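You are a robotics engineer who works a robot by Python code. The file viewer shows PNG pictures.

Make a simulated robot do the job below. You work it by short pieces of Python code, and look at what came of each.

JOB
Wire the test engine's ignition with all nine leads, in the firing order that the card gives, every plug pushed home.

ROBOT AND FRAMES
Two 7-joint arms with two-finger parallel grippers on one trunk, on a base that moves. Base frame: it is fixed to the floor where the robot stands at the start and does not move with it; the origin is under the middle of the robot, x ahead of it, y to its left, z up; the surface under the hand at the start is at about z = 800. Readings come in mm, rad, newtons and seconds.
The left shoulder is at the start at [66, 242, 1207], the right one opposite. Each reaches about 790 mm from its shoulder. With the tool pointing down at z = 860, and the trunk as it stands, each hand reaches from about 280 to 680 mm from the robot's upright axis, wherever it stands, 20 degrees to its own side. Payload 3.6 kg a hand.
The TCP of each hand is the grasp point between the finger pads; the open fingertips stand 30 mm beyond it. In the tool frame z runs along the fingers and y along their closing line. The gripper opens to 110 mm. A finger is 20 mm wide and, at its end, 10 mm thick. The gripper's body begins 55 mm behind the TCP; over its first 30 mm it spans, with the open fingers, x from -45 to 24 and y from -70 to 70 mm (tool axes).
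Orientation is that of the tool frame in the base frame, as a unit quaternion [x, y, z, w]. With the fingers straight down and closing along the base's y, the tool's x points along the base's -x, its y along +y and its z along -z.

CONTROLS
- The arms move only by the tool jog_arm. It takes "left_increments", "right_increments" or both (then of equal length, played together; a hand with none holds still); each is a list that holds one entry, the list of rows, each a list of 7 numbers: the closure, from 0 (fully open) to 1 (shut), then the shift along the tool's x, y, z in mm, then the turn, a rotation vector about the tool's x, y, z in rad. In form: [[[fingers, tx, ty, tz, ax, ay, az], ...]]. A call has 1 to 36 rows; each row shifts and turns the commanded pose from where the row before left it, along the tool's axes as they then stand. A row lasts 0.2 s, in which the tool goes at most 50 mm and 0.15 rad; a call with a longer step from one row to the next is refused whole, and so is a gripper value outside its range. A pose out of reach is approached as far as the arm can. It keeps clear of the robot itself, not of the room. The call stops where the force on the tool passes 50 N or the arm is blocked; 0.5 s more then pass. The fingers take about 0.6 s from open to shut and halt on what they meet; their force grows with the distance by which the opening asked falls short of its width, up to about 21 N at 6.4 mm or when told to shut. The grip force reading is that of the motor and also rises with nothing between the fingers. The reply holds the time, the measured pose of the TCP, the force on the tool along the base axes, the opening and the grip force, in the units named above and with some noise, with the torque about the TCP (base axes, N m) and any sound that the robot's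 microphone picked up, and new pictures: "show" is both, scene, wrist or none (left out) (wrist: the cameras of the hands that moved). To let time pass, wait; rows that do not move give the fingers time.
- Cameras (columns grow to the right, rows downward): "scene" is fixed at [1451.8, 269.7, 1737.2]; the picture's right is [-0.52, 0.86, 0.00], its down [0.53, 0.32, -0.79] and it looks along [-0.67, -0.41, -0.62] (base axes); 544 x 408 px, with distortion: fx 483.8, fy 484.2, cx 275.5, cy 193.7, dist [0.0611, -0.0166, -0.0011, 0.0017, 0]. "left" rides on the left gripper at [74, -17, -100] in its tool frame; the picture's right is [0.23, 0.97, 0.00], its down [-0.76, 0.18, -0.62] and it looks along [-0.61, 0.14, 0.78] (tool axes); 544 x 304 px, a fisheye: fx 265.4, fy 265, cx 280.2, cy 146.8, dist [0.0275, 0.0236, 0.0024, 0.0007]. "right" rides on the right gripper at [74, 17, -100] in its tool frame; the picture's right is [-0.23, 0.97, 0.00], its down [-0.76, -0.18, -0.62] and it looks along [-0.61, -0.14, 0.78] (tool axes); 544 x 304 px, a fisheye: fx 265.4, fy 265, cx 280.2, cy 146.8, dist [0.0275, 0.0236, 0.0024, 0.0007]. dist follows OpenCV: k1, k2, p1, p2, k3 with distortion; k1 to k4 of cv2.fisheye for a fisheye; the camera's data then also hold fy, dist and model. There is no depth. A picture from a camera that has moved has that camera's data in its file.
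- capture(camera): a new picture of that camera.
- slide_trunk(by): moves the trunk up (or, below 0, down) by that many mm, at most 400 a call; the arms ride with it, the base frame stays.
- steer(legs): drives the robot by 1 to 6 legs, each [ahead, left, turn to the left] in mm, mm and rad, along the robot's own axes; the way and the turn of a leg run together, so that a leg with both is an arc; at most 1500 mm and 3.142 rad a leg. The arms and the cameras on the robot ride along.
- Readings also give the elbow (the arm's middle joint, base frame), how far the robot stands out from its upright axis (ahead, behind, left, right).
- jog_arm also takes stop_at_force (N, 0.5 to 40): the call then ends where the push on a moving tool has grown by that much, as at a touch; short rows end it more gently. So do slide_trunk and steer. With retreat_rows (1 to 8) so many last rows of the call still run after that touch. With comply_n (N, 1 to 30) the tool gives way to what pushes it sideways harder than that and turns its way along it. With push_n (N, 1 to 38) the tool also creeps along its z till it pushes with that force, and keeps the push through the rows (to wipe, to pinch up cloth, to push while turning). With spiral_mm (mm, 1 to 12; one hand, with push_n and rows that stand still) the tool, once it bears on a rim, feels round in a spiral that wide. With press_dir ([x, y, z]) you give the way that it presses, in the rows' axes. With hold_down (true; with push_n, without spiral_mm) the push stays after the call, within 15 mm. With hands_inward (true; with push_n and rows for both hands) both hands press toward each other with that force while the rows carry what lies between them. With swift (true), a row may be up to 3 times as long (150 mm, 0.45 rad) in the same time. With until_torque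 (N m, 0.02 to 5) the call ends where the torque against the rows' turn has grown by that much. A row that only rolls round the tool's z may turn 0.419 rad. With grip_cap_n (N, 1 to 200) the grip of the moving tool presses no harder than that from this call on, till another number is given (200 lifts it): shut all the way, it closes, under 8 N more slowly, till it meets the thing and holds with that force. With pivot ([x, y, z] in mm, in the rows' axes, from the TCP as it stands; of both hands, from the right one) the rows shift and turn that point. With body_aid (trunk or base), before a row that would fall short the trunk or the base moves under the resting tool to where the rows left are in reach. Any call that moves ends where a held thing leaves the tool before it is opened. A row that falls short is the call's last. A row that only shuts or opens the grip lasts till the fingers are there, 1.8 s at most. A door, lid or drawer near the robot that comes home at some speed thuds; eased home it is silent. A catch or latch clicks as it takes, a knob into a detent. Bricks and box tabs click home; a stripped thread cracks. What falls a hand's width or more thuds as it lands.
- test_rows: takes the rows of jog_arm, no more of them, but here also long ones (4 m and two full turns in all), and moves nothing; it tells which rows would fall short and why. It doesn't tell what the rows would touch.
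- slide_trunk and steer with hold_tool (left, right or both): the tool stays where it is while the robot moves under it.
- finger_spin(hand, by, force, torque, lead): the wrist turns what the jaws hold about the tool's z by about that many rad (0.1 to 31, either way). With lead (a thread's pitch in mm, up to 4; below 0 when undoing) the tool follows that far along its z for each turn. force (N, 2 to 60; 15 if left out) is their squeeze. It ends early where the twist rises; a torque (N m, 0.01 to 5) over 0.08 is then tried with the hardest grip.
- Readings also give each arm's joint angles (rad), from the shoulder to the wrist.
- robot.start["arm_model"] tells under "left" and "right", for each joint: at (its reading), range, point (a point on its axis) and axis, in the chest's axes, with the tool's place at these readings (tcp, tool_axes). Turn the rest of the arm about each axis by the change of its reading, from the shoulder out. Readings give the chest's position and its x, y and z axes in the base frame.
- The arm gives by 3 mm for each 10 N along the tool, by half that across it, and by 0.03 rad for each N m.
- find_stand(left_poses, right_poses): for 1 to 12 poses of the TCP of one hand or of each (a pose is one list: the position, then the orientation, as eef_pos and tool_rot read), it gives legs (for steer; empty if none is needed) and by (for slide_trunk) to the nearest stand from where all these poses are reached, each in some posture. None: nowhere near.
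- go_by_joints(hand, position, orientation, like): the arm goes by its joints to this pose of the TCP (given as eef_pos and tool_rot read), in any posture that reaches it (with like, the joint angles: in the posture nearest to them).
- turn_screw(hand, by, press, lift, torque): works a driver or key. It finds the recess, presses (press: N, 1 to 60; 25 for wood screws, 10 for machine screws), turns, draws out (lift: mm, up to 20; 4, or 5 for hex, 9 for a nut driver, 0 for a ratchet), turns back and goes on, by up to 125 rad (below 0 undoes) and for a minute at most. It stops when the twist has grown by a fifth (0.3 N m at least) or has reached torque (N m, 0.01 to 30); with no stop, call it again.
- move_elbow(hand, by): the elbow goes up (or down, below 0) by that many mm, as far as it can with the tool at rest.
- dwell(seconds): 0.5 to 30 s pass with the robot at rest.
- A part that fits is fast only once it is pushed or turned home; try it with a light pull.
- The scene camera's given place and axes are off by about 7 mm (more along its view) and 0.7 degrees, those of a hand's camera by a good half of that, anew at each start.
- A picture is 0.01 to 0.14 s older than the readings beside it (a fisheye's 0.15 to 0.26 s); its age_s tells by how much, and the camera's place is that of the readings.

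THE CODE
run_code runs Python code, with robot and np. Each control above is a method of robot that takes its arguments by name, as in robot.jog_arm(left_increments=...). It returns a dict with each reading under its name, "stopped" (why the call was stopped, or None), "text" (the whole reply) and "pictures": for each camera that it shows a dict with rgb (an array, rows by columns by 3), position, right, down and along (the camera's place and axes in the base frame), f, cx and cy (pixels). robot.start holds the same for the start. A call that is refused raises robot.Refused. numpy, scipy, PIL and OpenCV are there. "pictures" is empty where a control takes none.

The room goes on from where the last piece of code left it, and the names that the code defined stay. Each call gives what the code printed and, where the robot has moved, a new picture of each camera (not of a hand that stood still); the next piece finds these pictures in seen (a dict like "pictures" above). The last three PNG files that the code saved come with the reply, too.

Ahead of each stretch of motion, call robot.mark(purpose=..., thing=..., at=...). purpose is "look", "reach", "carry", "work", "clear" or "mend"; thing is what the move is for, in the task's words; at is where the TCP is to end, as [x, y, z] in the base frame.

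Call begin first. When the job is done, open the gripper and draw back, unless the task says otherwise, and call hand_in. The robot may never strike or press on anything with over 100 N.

Request:
begin()

```text
The code runs in /workdir/runs/start0.
clock: 0.0
left_eef_pos: [410.4, -26.6, 1122.5]
left_tool_rot: [0.0, 1.0, 0.0, 0.0]
left_wrist_force: [-0.1, -1.1, 0.7]
left_moment: [-0.01, 0.02, -0.03]
left_opening: 110.0
left_finger_force: 0.1
left_joint angles: [2.206, 0.122, -1.808, 1.655, -1.573, 1.655, -2.217]
left_elbow: [343.0, 253.9, 1352.4]
right_eef_pos: [343.3, -477.0, 1230.4]
right_tool_rot: [-0.001, 1.0, -0.001, 0.0]
right_wrist_force: [0.3, 1.0, -1.2]
right_moment: [0.0, 0.02, 0.0]
right_opening: 109.9
right_finger_force: 0.0
right_joint angles: [0.342, 2.241, -0.091, 1.794, 2.861, -1.915, 0.737]
right_elbow: [52.5, -486.2, 1403.1]
trunk travel left (down, up): [-323.0, 440.0]
robot x, y, heading: [4.3, 1.9, -0.001]
stands out: [470.0, 270.0, 310.0, 559.0]
chest position: [47.2, -0.1, 1209.6]
chest axes: [[0.9918, 0.0, -0.128], [0.0, 1.0, 0.0002], [0.128, -0.0002, 0.9918]]
at 0 s; pictures: scene, right, left
```

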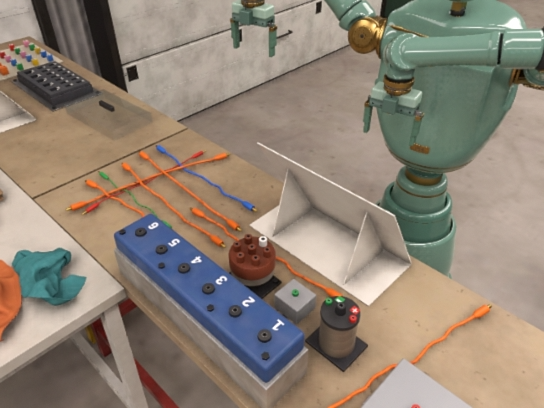

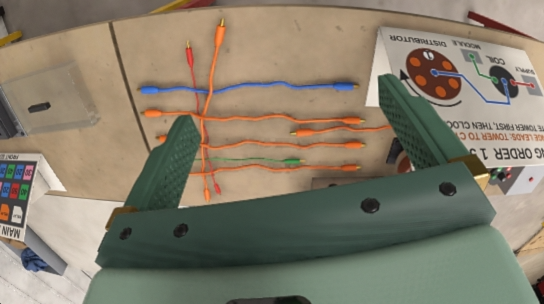

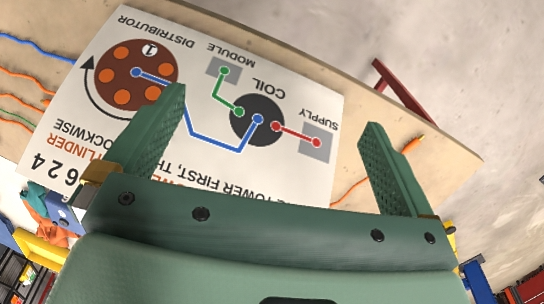

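```python
import os, cv2
from PIL import Image
print(os.getcwd(), os.listdir('.'))
print(robot.start.keys())
for k,p in robot.start['pictures'].items():
    print(k,{a:b for a,b in p.items() if a!='rgb'})
print(robot.start['arm_model'])
def sv(p,name,scale=3,box=None,rot=False):
    im=Image.fromarray(p['rgb'] if isinstance(p,dict) else p)
    if box: im=im.crop(box)
    im=im.resize((int(im.width*scale),int(im.height*scale)),Image.BICUBIC)
    if rot: im=im.rotate(180)
    im.save(name)
P=robot.start['pictures']
sv(P['scene'],'s.png',3);sv(P['left'],'l.png',3,rot=True);sv(P['right'],'r.png',3,rot=True)
```

```text
/workdir/runs/start0 ['now.json', '.link', '.new', '.mark', '.shown', 'printed.txt', 'pics']
dict_keys(['stopped', 'text', 'clock', 'left_eef_pos', 'left_tool_rot', 'left_wrist_force', 'left_moment', 'left_opening', 'left_finger_force', 'left_joint angles', 'left_elbow', 'right_eef_pos', 'right_tool_rot', 'right_wrist_force', 'right_moment', 'right_opening', 'right_finger_force', 'right_joint angles', 'right_elbow', 'trunk travel left (down, up)', 'robot x, y, heading', 'stands out', 'chest position', 'chest axes', 'pictures', 'arm_model'])
scene {'position': array([1451.8,  269.7, 1737.2]), 'right': array([-0.5181,  0.8553,  0.    ]), 'down': array([ 0.5288,  0.3203, -0.786 ]), 'along': array([-0.6723, -0.4072, -0.6182]), 'f': 483.8, 'cx': 275.5, 'cy': 193.7, 'fy': 484.2, 'dist': array([ 0.0611, -0.0166, -0.0011,  0.0017,  0.    ]), 'model': 'radial', 'age_s': 0.045}
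right {'position': array([ 269.1, -459.8, 1329.1]), 'right': array([ 0.2265,  0.974 , -0.002 ]), 'down': array([ 0.7617, -0.1759,  0.6235]), 'along': array([ 0.607 , -0.1428, -0.7817]), 'f': 265.4, 'cx': 280.2, 'cy': 146.8, 'fy': 265.0, 'dist': array([0.0275, 0.0236, 0.0024, 0.0007]), 'model': 'fisheye', 'age_s': 0.229}
left {'position': array([ 336.6,  -43.6, 1221.6]), 'right': array([-2.276e-01,  9.737e-01, -5.000e-04]), 'down': array([0.7622, 0.1785, 0.6222]), 'along': array([ 0.606 ,  0.1413, -0.7828]), 'f': 265.4, 'cx': 280.2, 'cy': 146.8, 'fy': 265.0, 'dist': array([0.0275, 0.0236, 0.0024, 0.0007]), 'model': 'fisheye', 'age_s': 0.207}
{'left': {'at': [2.20575, 0.1227, -1.80851, 1.65405, -1.57237, 1.65405, -2.21727], 'range': [[-1.15192, 2.96706], [-0.40143, 2.56563], [-2.56563, 2.56563], [0.03491, 2.51327], [-2.86234, 2.86234], [-2.86234, 2.86234], [-3.00197, 3.00197]], 'point': [[19.5, 173.9, 0.2], [19.5, 242.0, 0.2], [94.2, 253.4, 55.3], [275.5, 252.1, 180.5], [314.8, 163.7, 181.9], [347.8, -26.5, 149.1], [354.8, -26.5, 94.6]], 'axis': [[0.0, -1.0, 0.0002], [-0.5935, 0.0002, 0.8048], [-0.7988, -0.1225, -0.589], [0.5536, 0.2335, -0.7994], [-0.1682, 0.9715, 0.1673], [0.6214, 0.5218, 0.5845], [-0.1282, 0.0003, 0.9918]], 'slides': [False, False, False, False, False, False, False], 'tcp': [372.1, -26.6, -39.3], 'tool_axes': [[-0.9918, -0.0001, -0.1282], [-0.0001, 1.0, -0.0003], [0.1282, -0.0003, -0.9918]]}, 'right': {'at': [0.34191, 2.24083, -0.09006, 1.79367, 2.8599, -1.91498, 0.73723], 'range': [[-1.15192, 2.96706], [-0.40143, 2.56563], [-2.56563, 2.56563], [0.03491, 2.51327], [-2.86234, 2.86234], [-2.86234, 2.86234], [-3.00197, 3.00197]], 'point': [[19.4, -173.4, 0.2], [19.4, -241.5, 0.3], [-0.1, -314.8, 55.0], [-17.5, -487.6, 190.6], [73.4, -499.3, 221.1], [266.1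, -476.0, 247.0], [273.3, -476.1, 192.5]], 'axis': [[0.0, -1.0, 0.0002], [-0.942, 0.0, -0.3357], [-0.2085, -0.7837, 0.5851], [-0.1773, 0.6186, 0.7654], [0.9841, 0.1187, 0.1319], [0.6419, -0.6421, -0.4191], [0.1302, -0.0016, -0.9915]], 'slides': [False, False, False, False, False, False, False], 'tcp': [290.9, -476.4, 58.6], 'tool_axes': [[-0.9915, 0.0003, -0.1302], [0.0005, 1.0, -0.0016], [0.1302, -0.0016, -0.9915]]}}
at 0 s; pictures: s.png, l.png, r.png
```

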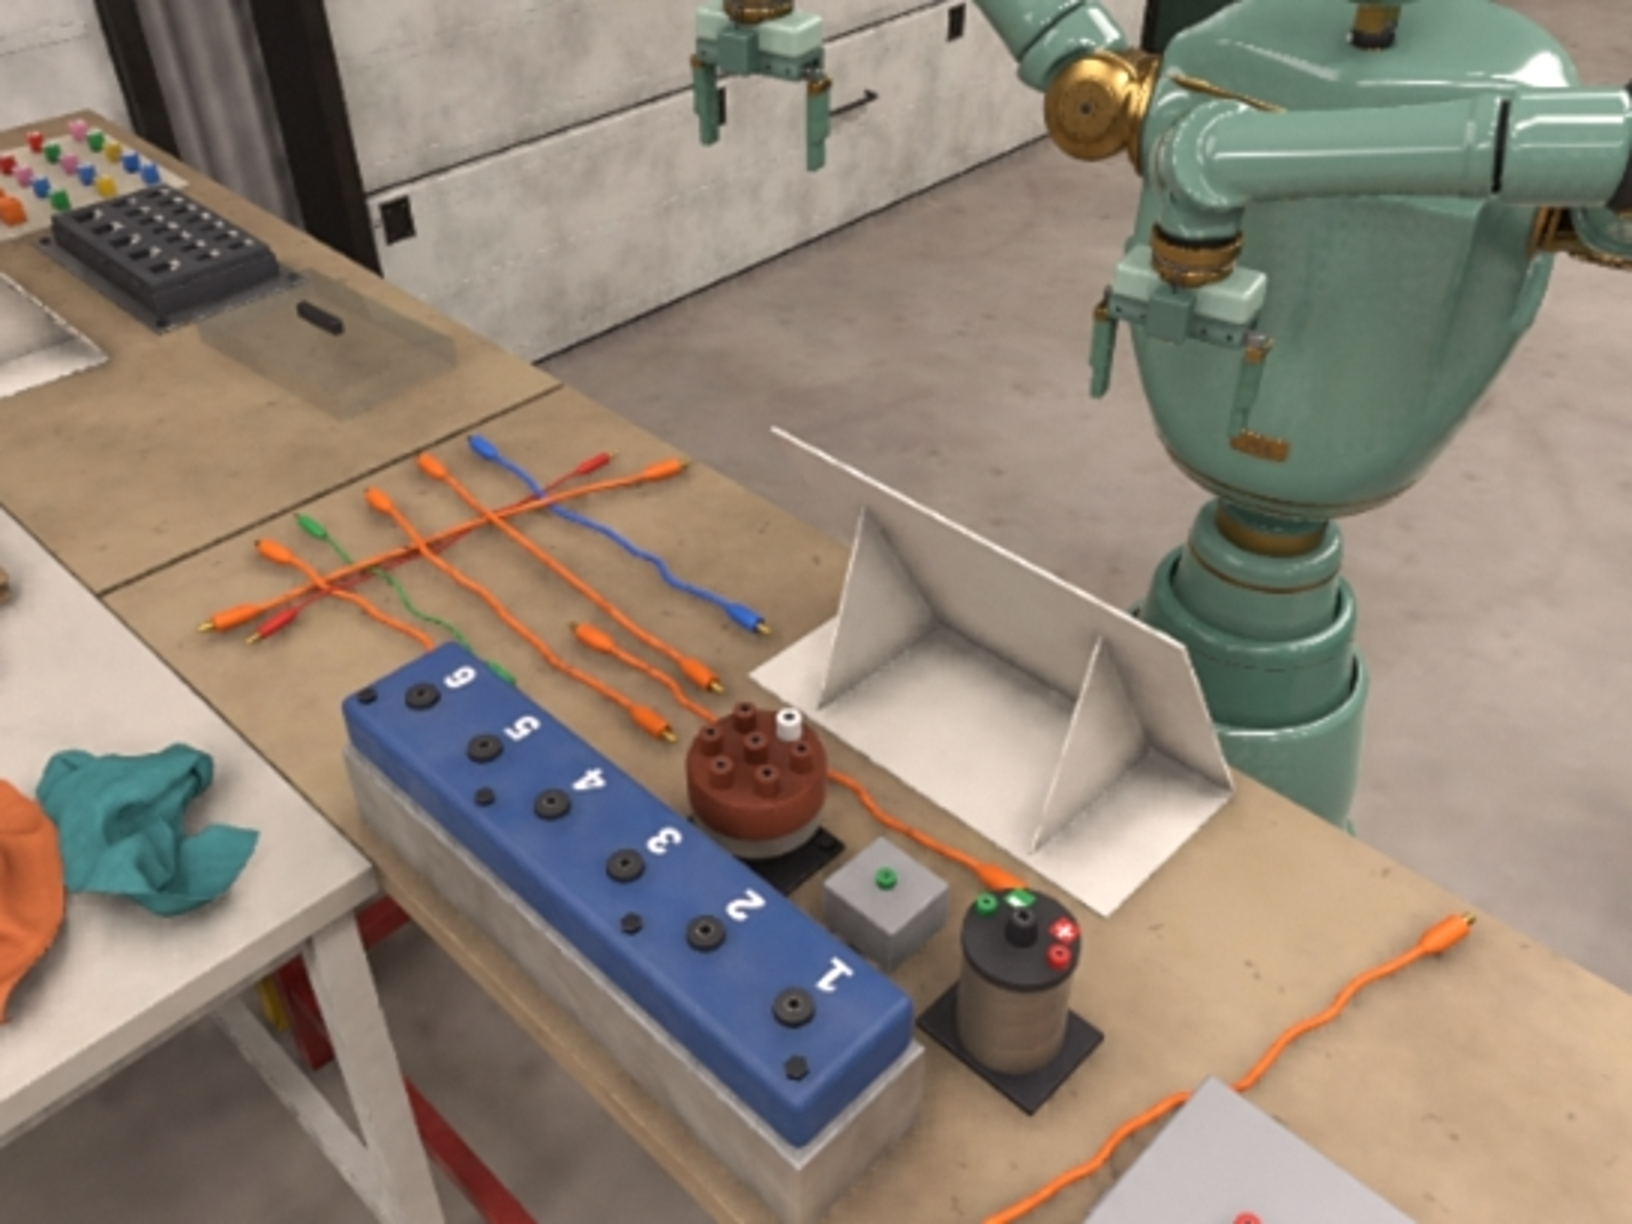

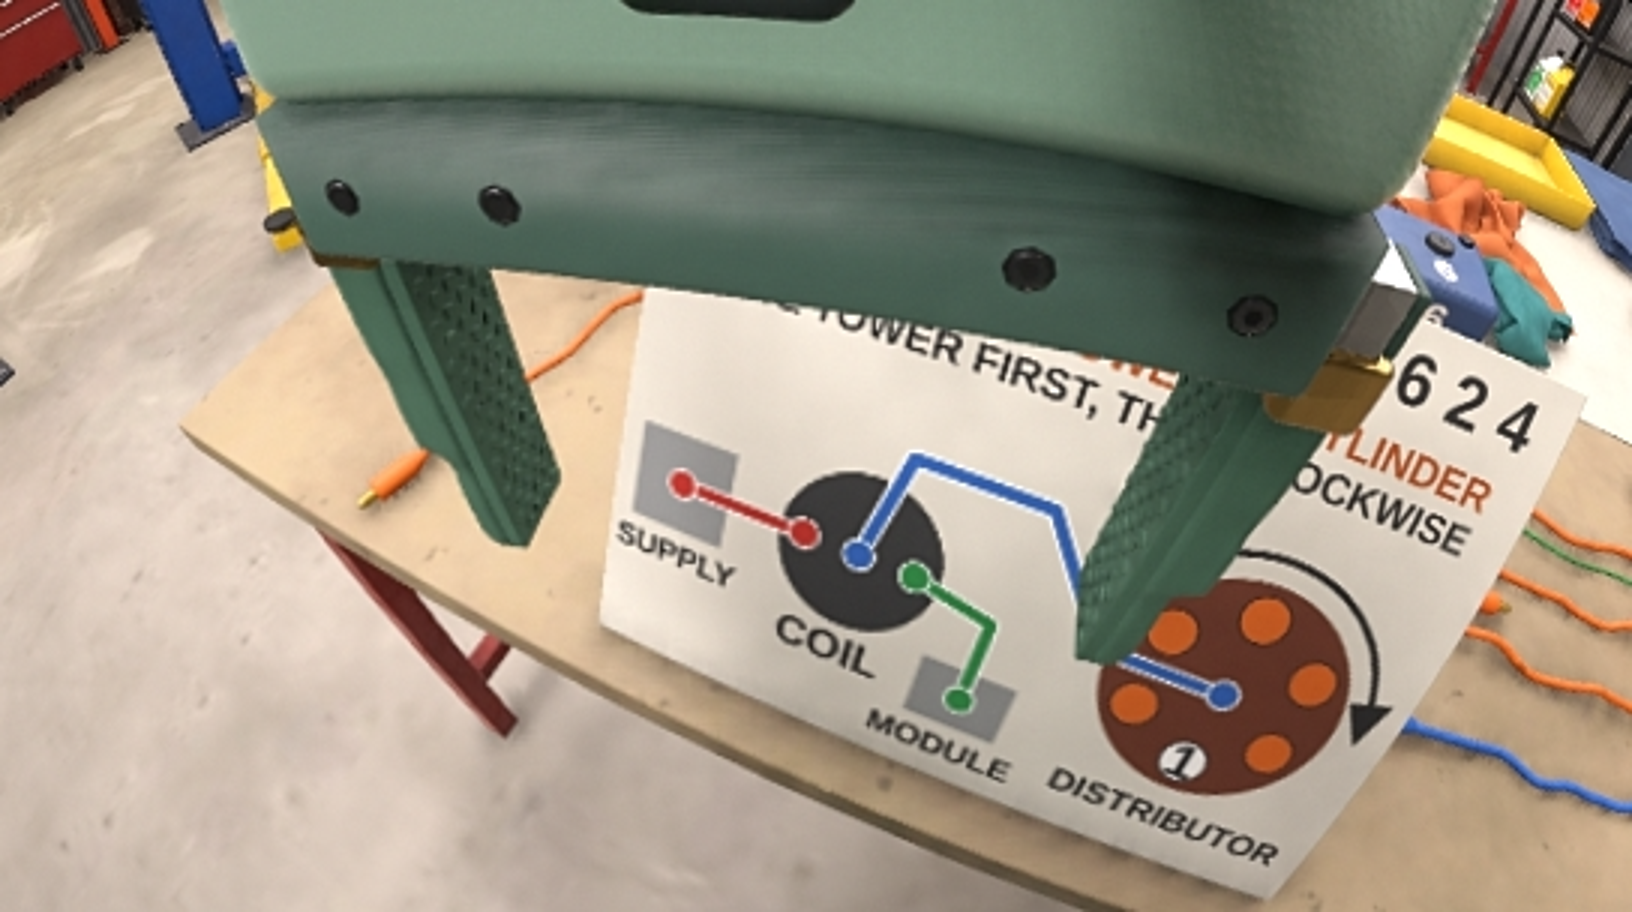

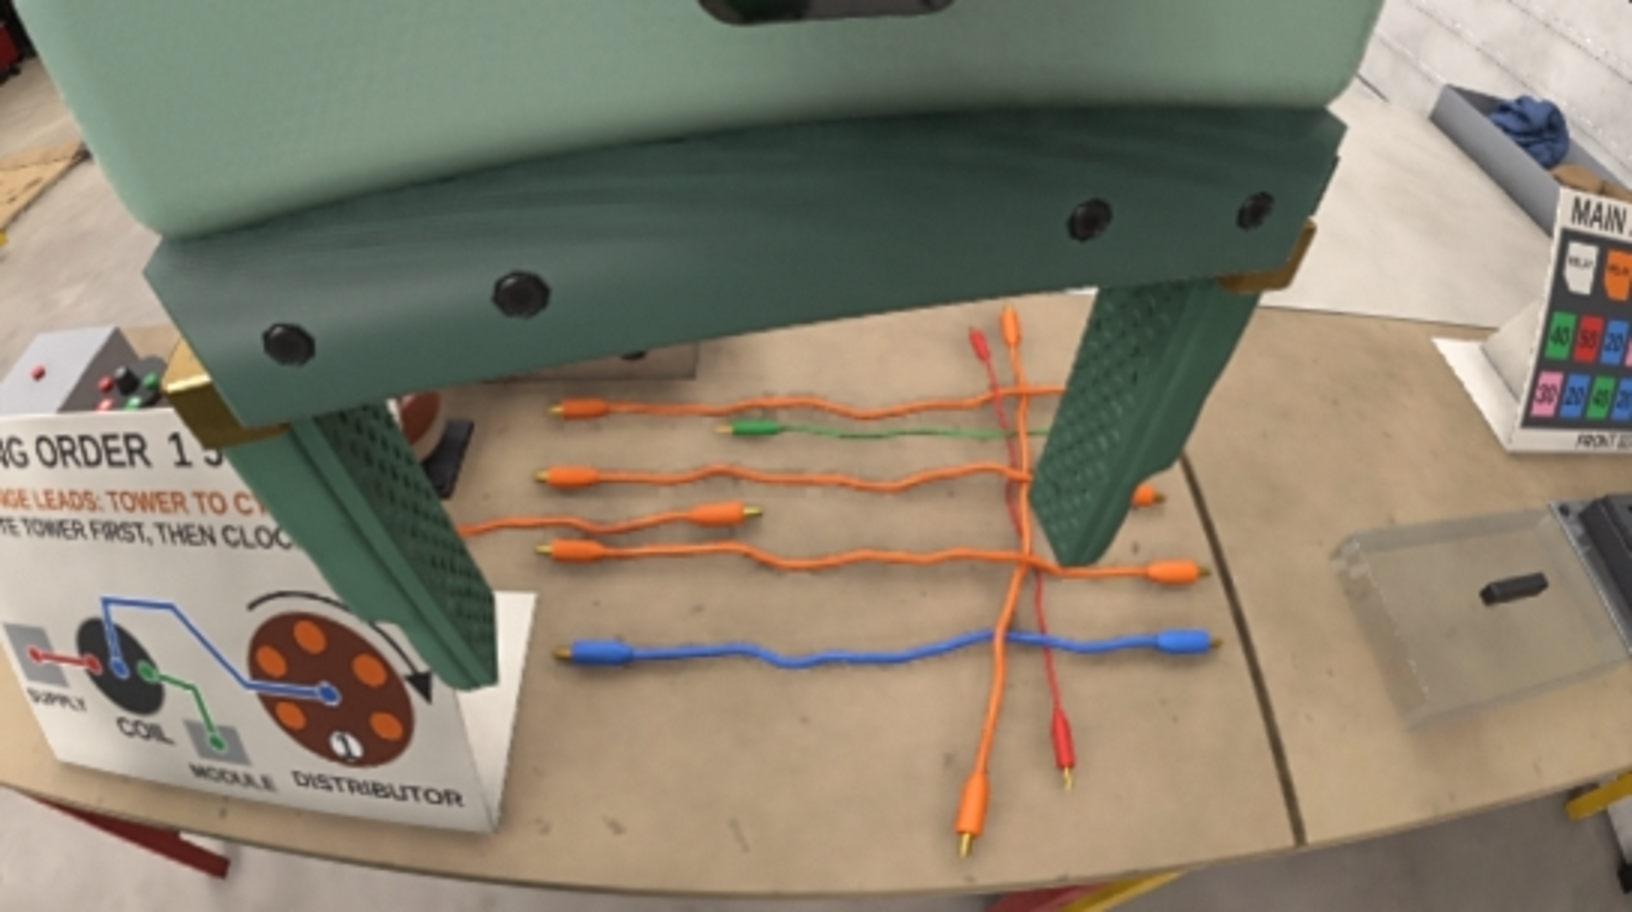

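```python
from scipy.spatial.transform import Rotation as Rot
np.set_printoptions(precision=1,suppress=True,linewidth=160)
def camR(p): return np.array([p['right'],p['down'],p['along']]).T
def Kof(p): return np.array([[p['f'],0,p['cx']],[0,p['fy'],p['cy']],[0,0,1.]])
def ray(p,uv):
    uv=np.array(uv,float).reshape(-1,1,2)
    if p['model']=='fisheye': n=cv2.fisheye.undistortPoints(uv,Kof(p),np.array(p['dist'],float).reshape(4,1))
    else: n=cv2.undistortPoints(uv,Kof(p),np.array(p['dist'],float))
    n=n.reshape(-1,2); d=np.c_[n,np.ones(len(n))]@camR(p).T
    d/=np.linalg.norm(d,axis=1)[:,None]
    return d[0] if len(d)==1 else d
def proj(p,X):
    X=np.array(X,float).reshape(-1,3); c=(X-p['position'])@camR(p)
    if p['model']=='fisheye':
        r=np.hypot(c[:,0],c[:,1]); th=np.arctan2(r,c[:,2]); k=p['dist']
        td=th*(1+k[0]*th**2+k[1]*th**4+k[2]*th**6+k[3]*th**8); s=td/np.maximum(r,1e-9)
        uv=np.c_[p['f']*c[:,0]*s+p['cx'],p['fy']*c[:,1]*s+p['cy']]
    else:
        uv=cv2.projectPoints(c,np.zeros(3),np.zeros(3),Kof(p),np.array(p['dist'],float))[0].reshape(-1,2)
    return uv[0] if len(uv)==1 else uv
def onz(p,uv,z):
    d=ray(p,uv); return p['position']+d*((z-p['position'][2])/d[...,2])[...,None]
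def tri(obs):
    A=np.zeros((3,3));b=np.zeros(3)
    for p,uv in obs:
        d=ray(p,uv);M=np.eye(3)-np.outer(d,d);A+=M;b+=M@p['position']
    X=np.linalg.solve(A,b)
    return X,[float(np.linalg.norm(np.cross(X-p['position'],ray(p,uv)))) for p,uv in obs]
def avg(cam,n=8):
    ps=[robot.capture(camera=cam) for i in range(n)]
    ps=[q['pictures'][cam] if 'pictures' in q else q for q in ps]
    p=dict(ps[-1]); p['rgb']=np.mean([q['rgb'].astype(float) for q in ps],0).round().astype(np.uint8)
    for k in ['position','right','down','along']: p[k]=np.mean([q[k] for q in ps],0)
    return p
S0=avg('scene');R0=avg('right');L0=avg('left')
def s3(u,v): return ((u+.5)/3-.5,(v+.5)/3-.5)
def r3(u,v): return (543-((u+.5)/3-.5),303-((v+.5)/3-.5))
pairs={'blueL':((768,632),(556,655)),'blueR':((470,437),(1222,643)),'O3L':((722,690),(537,551)),'O3R':((419,455),(1208,573)),'O2L':((675,739),(535,477)),'O2R':((366,490),(1165,498)),'O4R':((572,625),(760,512)),'O5n':((690,464),(964,855)),'O5f':((199,629),(1008,306)),'redn':((615,456),(1068,789)),'redf':((247,640),(975,326)),'coilc':((1022,914),(124,374)),'coilred':((1059,955),(105,383)),'coilgreen':((986,901),(151,380)),'supply':((1247,1219),(38,372))}
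for k,(a,b) in pairs.items():
    print(k,*tri([(S0,s3(*a)),(R0,r3(*b))]))
def ortho(p,z,x0,x1,y0,y1,s=2):
    xs=np.arange(x1,x0,-1/s);ys=np.arange(y1,y0,-1/s)
    X,Y=np.meshgrid(xs,ys,indexing='ij');uv=proj(p,np.c_[X.ravel(),Y.ravel(),np.full(X.size,z)]).reshape(X.shape+(2,)).astype(np.float32)
    im=cv2.remap(p['rgb'],uv[...,0],uv[...,1],cv2.INTER_CUBIC)
    st=50 if s<4 else 10
    for x in range(int(np.ceil(x0/st)*st),int(x1),st):
        r=int((x1-x)*s);cv2.line(im,(0,r),(8,r),(0,0,0),1);cv2.putText(im,str(x),(10,r+4),0,0.4,(0,0,0),1)
        for y in range(int(np.ceil(y0/st)*st),int(y1),st): cv2.circle(im,(int((y1-y)*s),r),1,(0,255,255),-1)
    for y in range(int(np.ceil(y0/st)*st),int(y1),st):
        c=int((y1-y)*s);cv2.line(im,(c,0),(c,8),(0,0,0),1);cv2.putText(im,str(y),(c-14,20),0,0.4,(0,0,0),1)
    return im
Image.fromarray(ortho(S0,807,250,950,-800,450,1.3)).save('o.png')
sv(S0,'s.png',8,(215,220,375,380))
Image.fromarray(ortho(R0,807,250,950,-800,100,1.6)).save('r.png')
```

```text
blueL [ 542.  -349.8  809.9] [0.31436440767251767, 0.31436440767238055]
blueR [ 427.1 -843.2  811.3] [0.03527324288904315, 0.0352732428889841]
O3L [ 636.3 -340.5  810.5] [0.13912750701954266, 0.13912750701946322]
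O3R [ 488.  -864.7  812.2] [0.6900389036503786, 0.69003890365078]
O2L [ 712.6 -340.7  810.2] [0.6579182615919168, 0.6579182615919527]
O2R [ 568.8 -867.3  809.6] [1.0588667216125147, 1.0588667216123386]
O4R [ 634.8 -521.9  810.6] [0.1970617421615313, 0.19706174216130617]
O5n [ 338.1 -591.   810.4] [0.9357798621399387, 0.9357798621400043]
O5f [ 831.  -825.2  813.7] [1.1523998727202944, 1.1523998727202345]
redn [ 362.  -679.2  803.8] [1.12146257654792, 1.1214625765478594]
redf [ 813.9 -780.8  807.2] [0.5085645340814923, 0.5085645340816379]
coilc [825.9  44.  930.3] [3.7796715113637376, 3.7796715113637687]
coilred [835.5  78.1 919.5] [2.782537250740408, 2.7825372507404422]
coilgreen [820.  15. 920.] [2.972368289398057, 2.9723682893980037]
supply [932.  244.  889.5] [4.075007905947982, 4.07500790594784]
at 0 s; pictures: o.png, s.png, r.png
```

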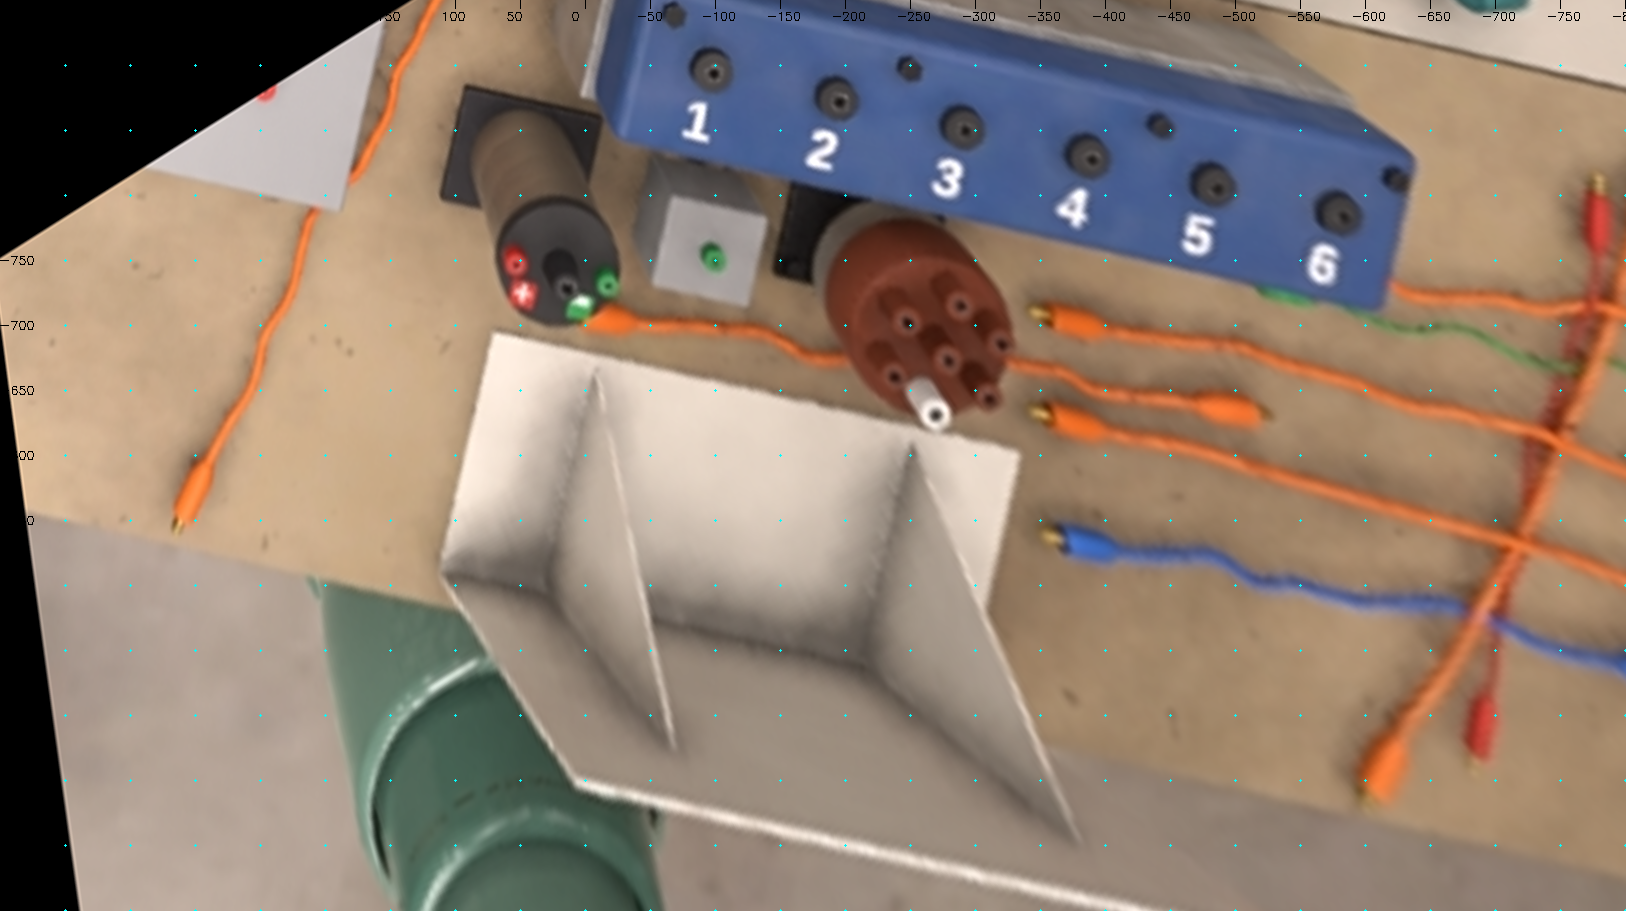

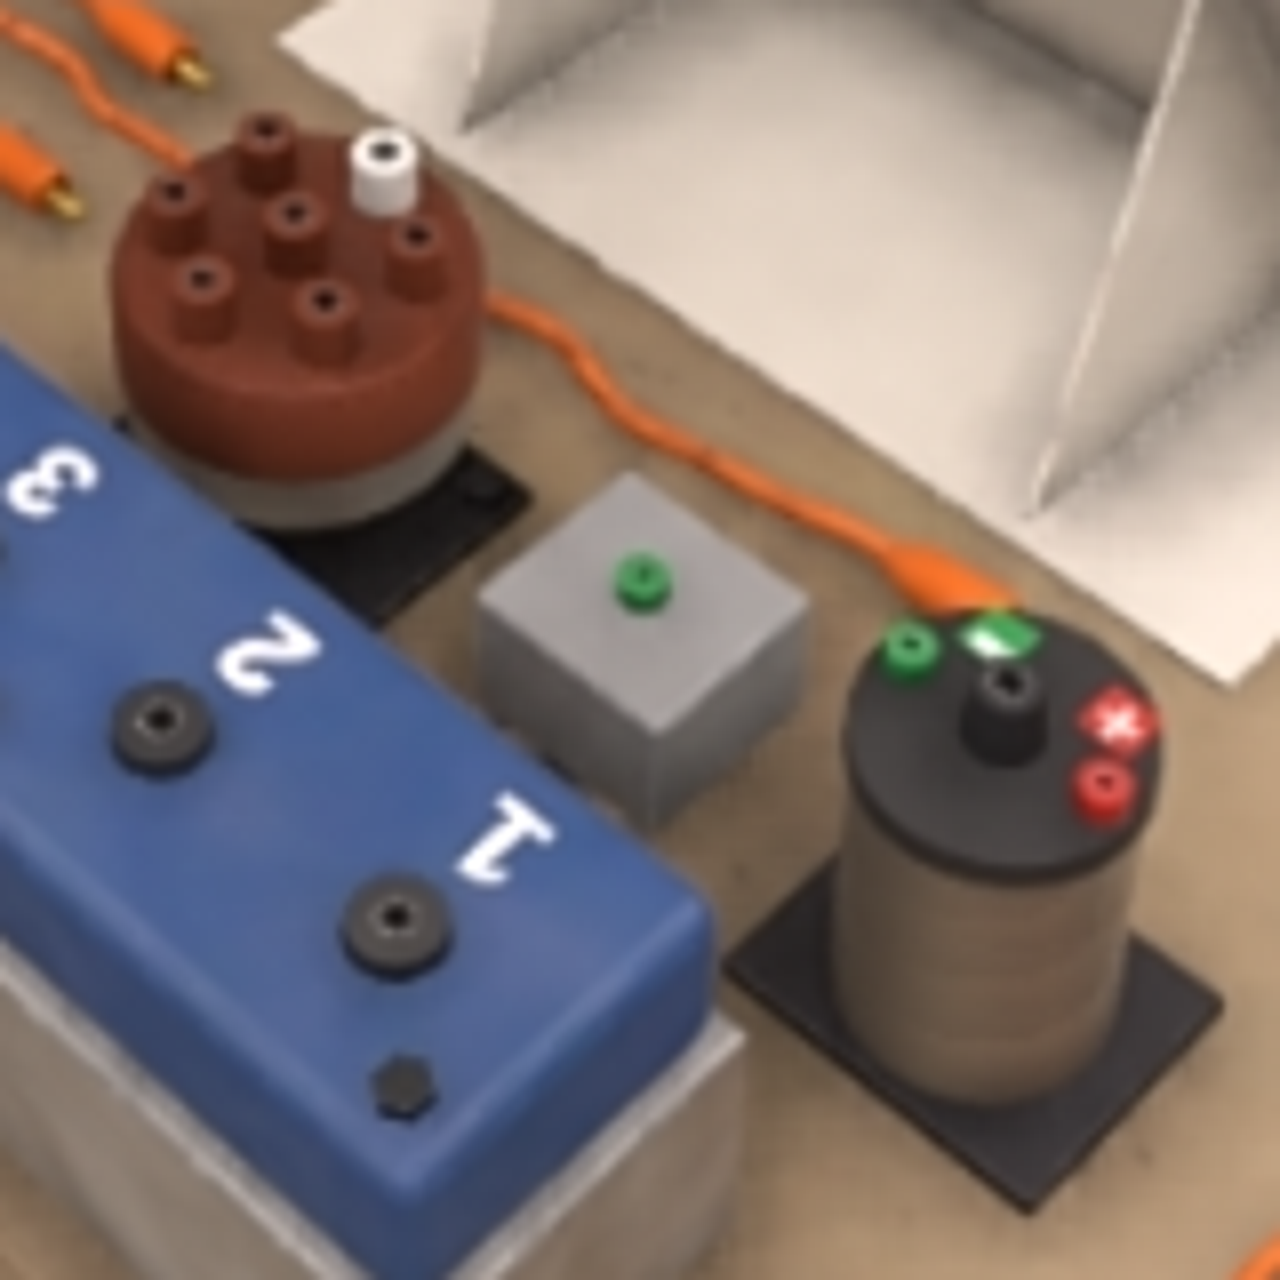

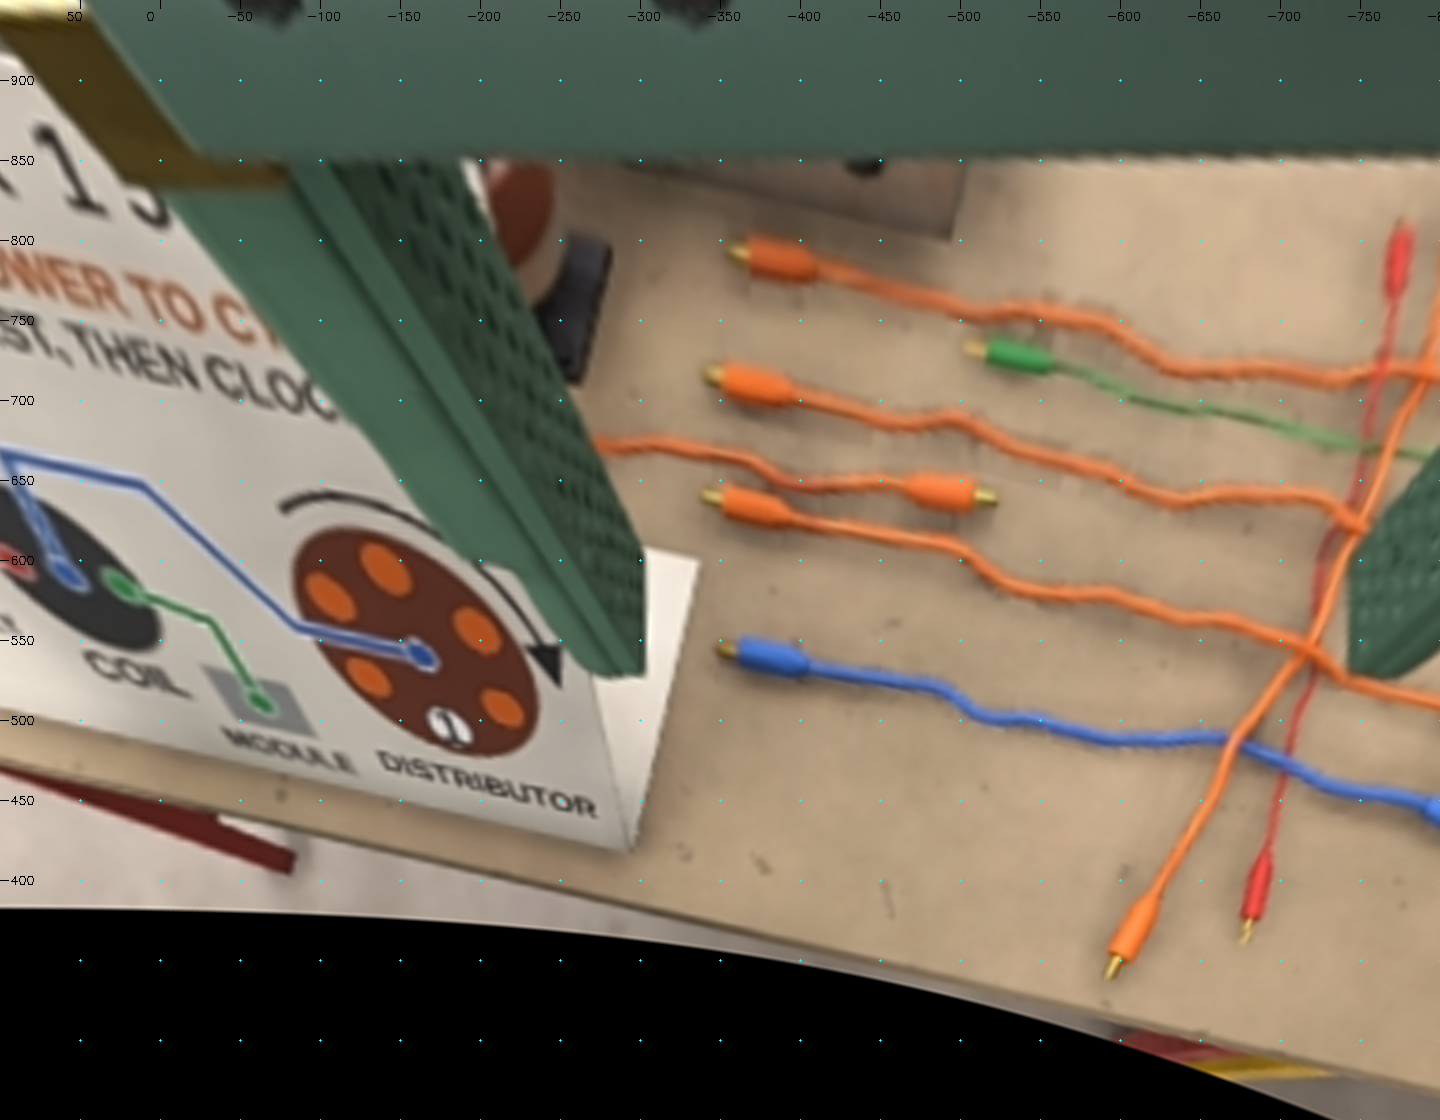

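```python
def l3(u,v): return r3(u,v)
print('card top right',tri([(S0,s3(772,428)),(L0,l3(1585,398))]))
def onplane(p,uv,n,d0):
    d=ray(p,uv);n=np.array(n,float);return p['position']+d*((d0-p['position']@n)/(d@n))
for nm,uv in {'badge':(1260,445),'chest bottom front':(1265,505),'col top':(1275,560),'col2':(1235,655),'col3':(1230,735)}.items(): print(nm,onplane(S0,s3(*uv),[0,1,0],0))
print('card base',[onz(S0,s3(*q),802) for q in [(751,675),(1106,915),(1232,795)]], onz(R0,r3(495,832),802),onz(R0,r3(536,594),802),onz(L0,l3(602,622),802),onz(L0,l3(1265,897),802))
print('edge',[onz(S0,s3(*q),802) for q in [(562,385),(840,560),(1260,780),(1630,990)]],onz(L0,l3(182,430),802))
print('edge R',[onz(R0,r3(*q),802) for q in [(300,858),(800,890),(1300,848)]])
print('back edge',[onz(S0,s3(*q),802) for q in [(105,598),(380,880),(720,1200)]])
def toolR(r,h): return Rot.from_quat(r[h+'_tool_rot']).as_matrix()
r0=robot.start
for h,p in [('left',L0),('right',R0)]:
    R=toolR(r0,h);t=np.array(r0[h+'_eef_pos'])
    print(h,'cam in tool',R.T@(p['position']-t)); print(np.round(R.T@camR(p),4).tolist())
sv(R0,'r.png',8,(140,90,260,230));sv(R0,'l.png',10,(170,60,250,200),rot=True);sv(S0,'s.png',8,(340,40,460,170))
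print(robot.find_stand(left_poses=[[950,-100,960,0,1,0,0]]))
print(robot.find_stand(left_poses=[[800,-100,960,0,1,0,0]]))
print(robot.find_stand(left_poses=[[1050,-100,960,0,1,0,0]]))
print(robot.test_rows(left_increments=[[[0,-300,0,0,0,0,0]]]))
```

```text
card top right (array([ 567.3, -320. , 1066. ]), [3.794779181009129, 3.7947791810089484])
badge [170.7   0.  939.9]
chest bottom front [ 79.5   0.  811.6]
col top [-54.6   0.  648.2]
col2 [ 54.    0.  574.5]
col3 [-33.1   0.  367.9]
card base [array([ 596.8, -334.4,  802. ]), array([688.9,  69.1, 802. ]), array([509.1, 111.7, 802. ])] [ 419.1 -292.7  802. ] [ 601.9 -335.7  802. ] [522.2 114.8 802. ] [ 430.2 -288.3  802. ]
edge [array([ 265.6, -838.6,  802. ]), array([ 395.4, -354.6,  802. ]), array([478.8, 126.6, 802. ]), array([547.7, 430.4, 802. ])] [585.1 548.4 802. ]
edge R [array([ 415.7, -142.5,  802. ]), array([ 344.6, -485.3,  802. ]), array([ 259.9, -832.5,  802. ])]
back edge [array([ 838.1, -960.5,  802. ]), array([ 964.5, -456. ,  802. ]), array([1046.8,  -60.4,  802. ])]
left cam in tool [ 73.8 -17.  -99.1]
[[0.2276, -0.7622, -0.606], [0.9737, 0.1785, 0.1413], [0.0005, -0.6222, 0.7828]]
right cam in tool [ 74.2  17.2 -98.7]
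[[-0.2284, -0.7613, -0.6067], [0.9735, -0.1787, -0.1425], [0.0001, -0.6231, 0.782]]
{'stopped': None, 'text': 'legs: [[300.0, -75.0, 0.0], [0.0, 0.0, -0.524]]\nby: -100.0', 'legs': [[300.0, -75.0, 0.0], [0.0, 0.0, -0.524]], 'by': -100.0, 'pictures': {}}
{'stopped': None, 'text': 'legs: [[300.0, -150.0, 0.0]]\nby: 0.0', 'legs': [[300.0, -150.0, 0.0]], 'by': 0.0, 'pictures': {}}
{'stopped': None, 'text': 'legs: [[300.0, -75.0, 0.0], [0.0, 0.0, -1.047]]\nby: -100.0', 'legs': [[300.0, -75.0, 0.0], [0.0, 0.0, -1.047]], 'by': -100.0, 'pictures': {}}
{'stopped': None, 'text': 'left hand would fall short: row 1 (row 1: joint 7 at its end (1 is at the shoulder); short by 130.0 mm and 0.0 rad; no clear posture reaches the last pose from here; it does with the base 200.0 mm ahead and 0.0 to the left; with body_aid the robot looks for a place from which the rows are in reach)', 'left hand would fall short': 'row 1 (row 1: joint 7 at its end (1 is at the shoulder); short by 130.0 mm and 0.0 rad; no clear posture reaches the last pose from here; it does with the base 200.0 mm ahead and 0.0 to the left; with body_aid the robot looks for a place from which the rows are in reach)', 'pictures': {}}
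at 0 s; pictures: scene, r.png, l.png, s.png
```

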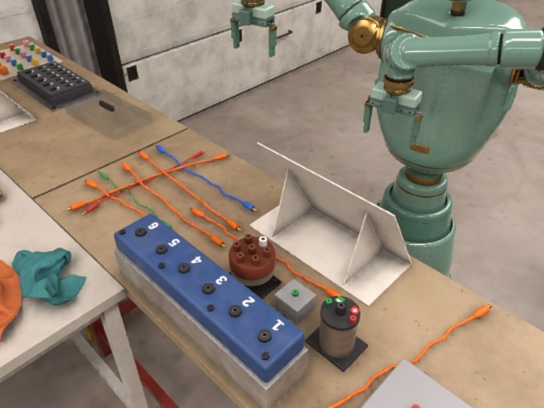

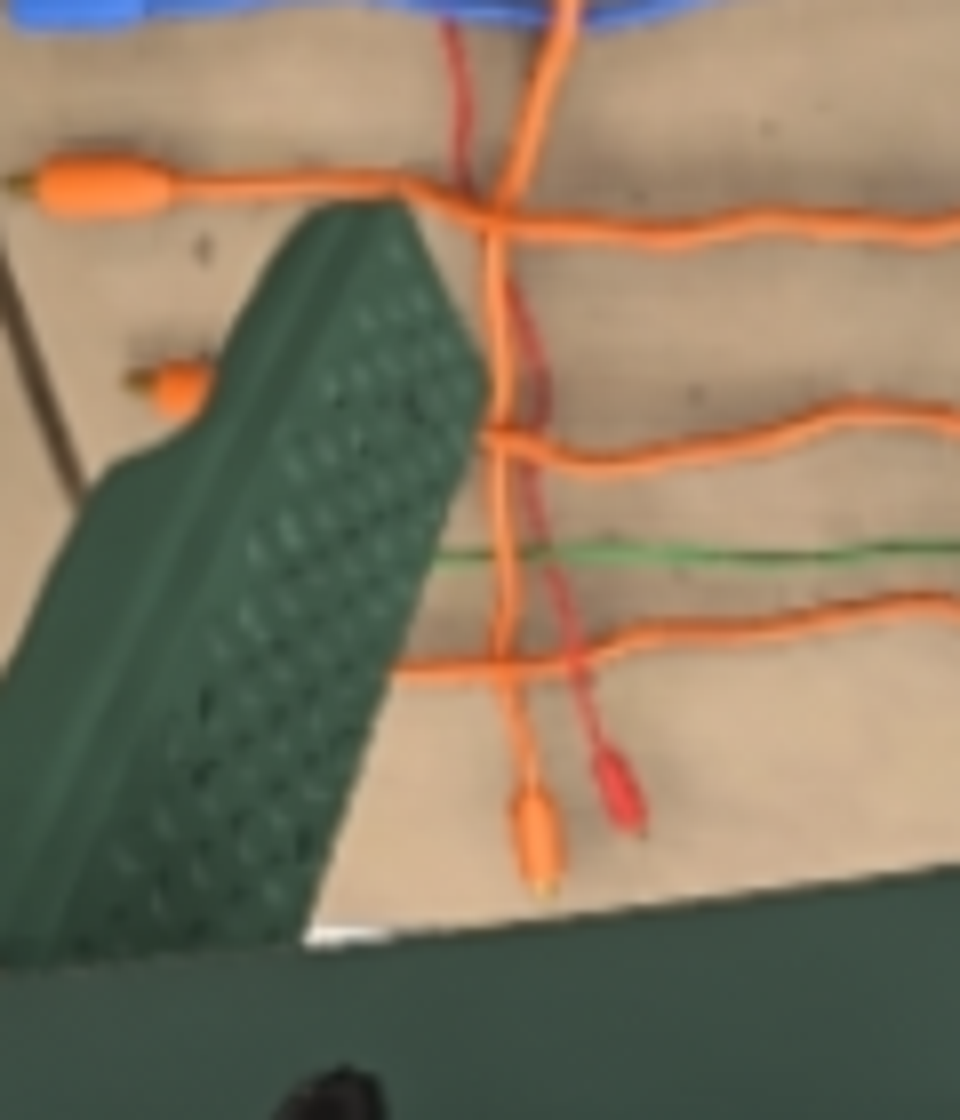

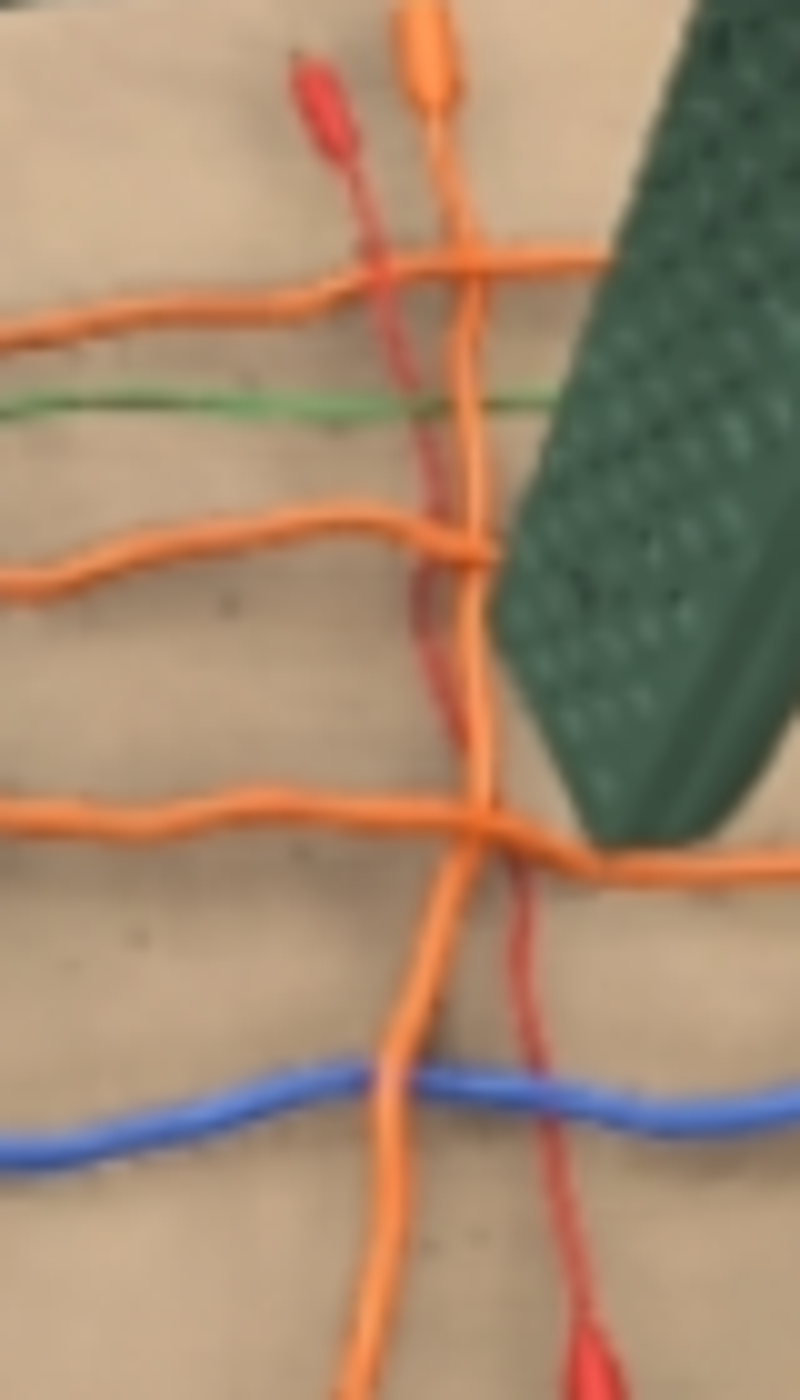

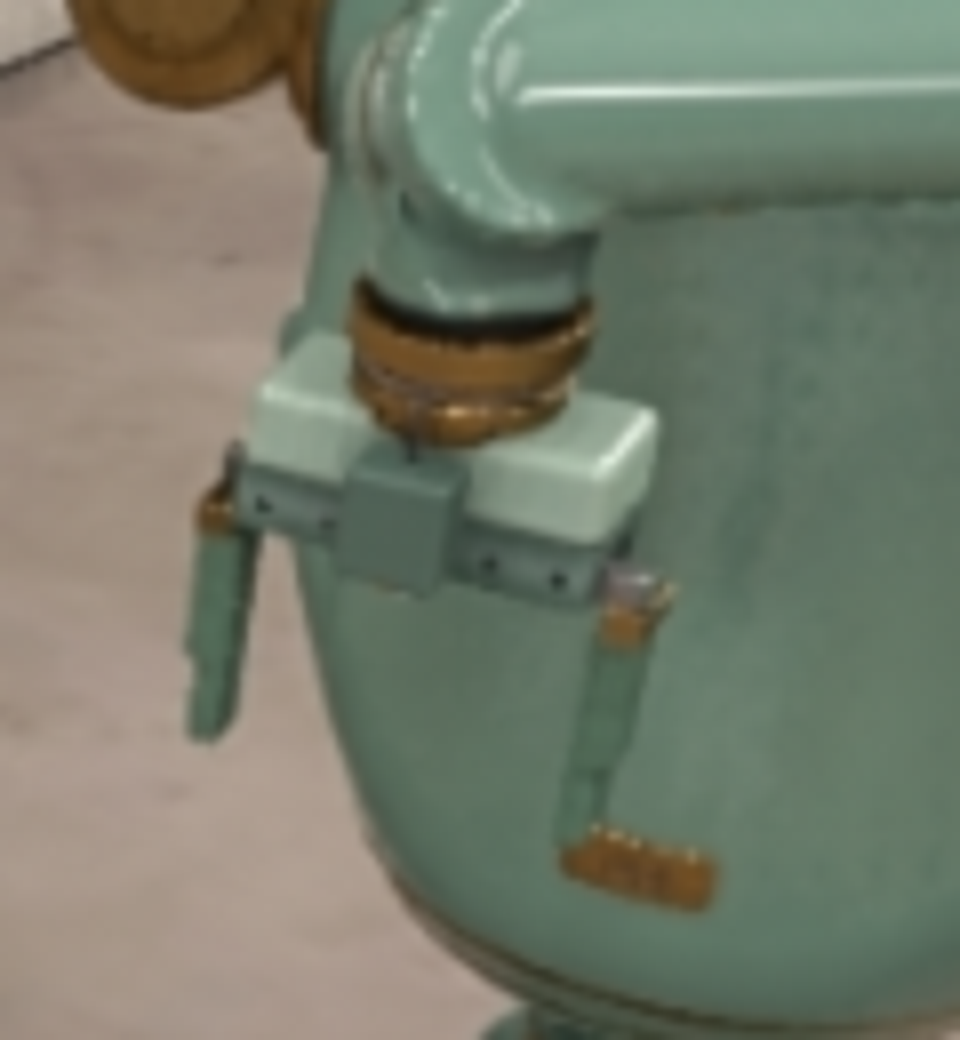

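```python
def c2(u,v,x0,y0,s): return (x0+(u+.5)/s-.5,y0+(v+.5)/s-.5)
def intool(p,r,h):
    R=toolR(r,h);t=np.array(r[h+'_eef_pos']);q=dict(p)
    q['position']=R.T@(p['position']-t)
    for k in['right','down','along']: q[k]=R.T@p[k]
    return q
Rt=intool(R0,r0,'right');Lt=intool(L0,r0,'left')
for uv in [(405,200),(490,380),(305,935),(25,960)]: print(onplane(Rt,c2(*uv,140,90,8),[0,1,0],-55))
for uv in [(470,690),(497,683),(494,598)]: print(onplane(Rt,r3(*uv),[0,1,0],55))
for uv in [(528,546),(560,472),(1080,657),(1078,575)]: print(onplane(Lt,l3(*uv),[0,1,0],55 if uv[0]<800 else -55))
def draw(p,pts,name,s=4,box=None,rot=False,lines=[]):
    im=Image.fromarray(p['rgb']);box=box or (0,0,im.width,im.height)
    im=np.array(im.crop(box).resize((int((box[2]-box[0])*s),int((box[3]-box[1])*s)),Image.BICUBIC))
    f=lambda X:((np.atleast_2d(proj(p,X))-box[:2]+.5)*s-.5)
    if len(pts):
        for q in f(pts): cv2.circle(im,(int(round(q[0])),int(round(q[1]))),2,(0,255,255),-1)
    for L in lines: cv2.polylines(im,[f(L).round().astype(np.int32)],False,(0,255,255),1)
    if rot: im=im[::-1,::-1]
    if name: Image.fromarray(np.ascontiguousarray(im)).save(name)
    return im
def fing(w): return [np.array([[10,y,z] for z in np.linspace(-50,30,9)]+[[-10,y,z] for z in np.linspace(30,-50,9)]) for y in(-w/2,w/2)]
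draw(Rt,[],'r.png',4,(90,50,500,220),lines=fing(110));draw(Lt,[],'l.png',4,(70,60,480,230),lines=fing(110))
AM=r0['arm_model']
def fk(h,q,full=False):
    m=AM[h];R=np.eye(3);t=np.zeros(3);ax=[];pt=[]
    for i in range(7):
        a=np.array(m['axis'][i]);a=a/np.linalg.norm(a);p=np.array(m['point'][i])
        ax.append(R@a);pt.append(R@p+t)
        Ri=cv2.Rodrigues(a*(q[i]-m['at'][i]))[0]
        t=R@(p-Ri@p)+t;R=R@Ri
    T=R@np.array(m['tcp'])+t;RT=R@np.array(m['tool_axes']).T
    return (T,RT,np.array(ax),np.array(pt)) if full else (T,RT)
CA=np.array(r0['chest axes']).T;CP=np.array(r0['chest position'])
for h in['left','right']:
    T,RT=fk(h,r0[h+'_joint angles']);print(CA@T+CP,np.round(CA@RT,2).tolist())
e=np.array([[265.6,-838.6],[395.4,-354.6],[478.8,126.6],[415.7,-142.5],[344.6,-485.3],[259.9,-832.5],[585.1,548.4],[547.7,430.4]])
print(np.polyfit(e[:,1],e[:,0],1))
cyl_s=[(793,1003),(705,928),(625,861),(551,799),(484,743),(421,691)]
print(np.array([onz(S0,s3(*q),930) for q in cyl_s]))
```

```text
[  7.3 -55.   35.2]
[-10.  -55.   34.8]
[-11.5 -55.  -20.8]
[  9.1 -55.  -39.1]
[19.6 55.  11.7]
[11.8 55.  26.5]
[-5.8 55.  26.6]
[ 2.2 55.  34.6]
[-16.3  55.   32.8]
[  5.6 -55.   28.1]
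[-14.2 -55.   31.3]
[ 410.8  -26.8 1123. ] [[-1.0, 0.0, 0.0], [0.0, 1.0, 0.0], [-0.0, 0.0, -1.0]]
[ 343.  -476.4 1230.2] [[-1.0, 0.0, 0.0], [0.0, 1.0, -0.0], [-0.0, -0.0, -1.0]]
[  0.2 455.4]
[[ 967.2  -50.4  930. ]
 [ 947.3 -134.7  930. ]
 [ 928.  -218.5  930. ]
 [ 908.4 -303.4  930. ]
 [ 889.  -387.1  930. ]
 [ 869.8 -471.9  930. ]]
at 0 s; pictures: r.png, l.png
```

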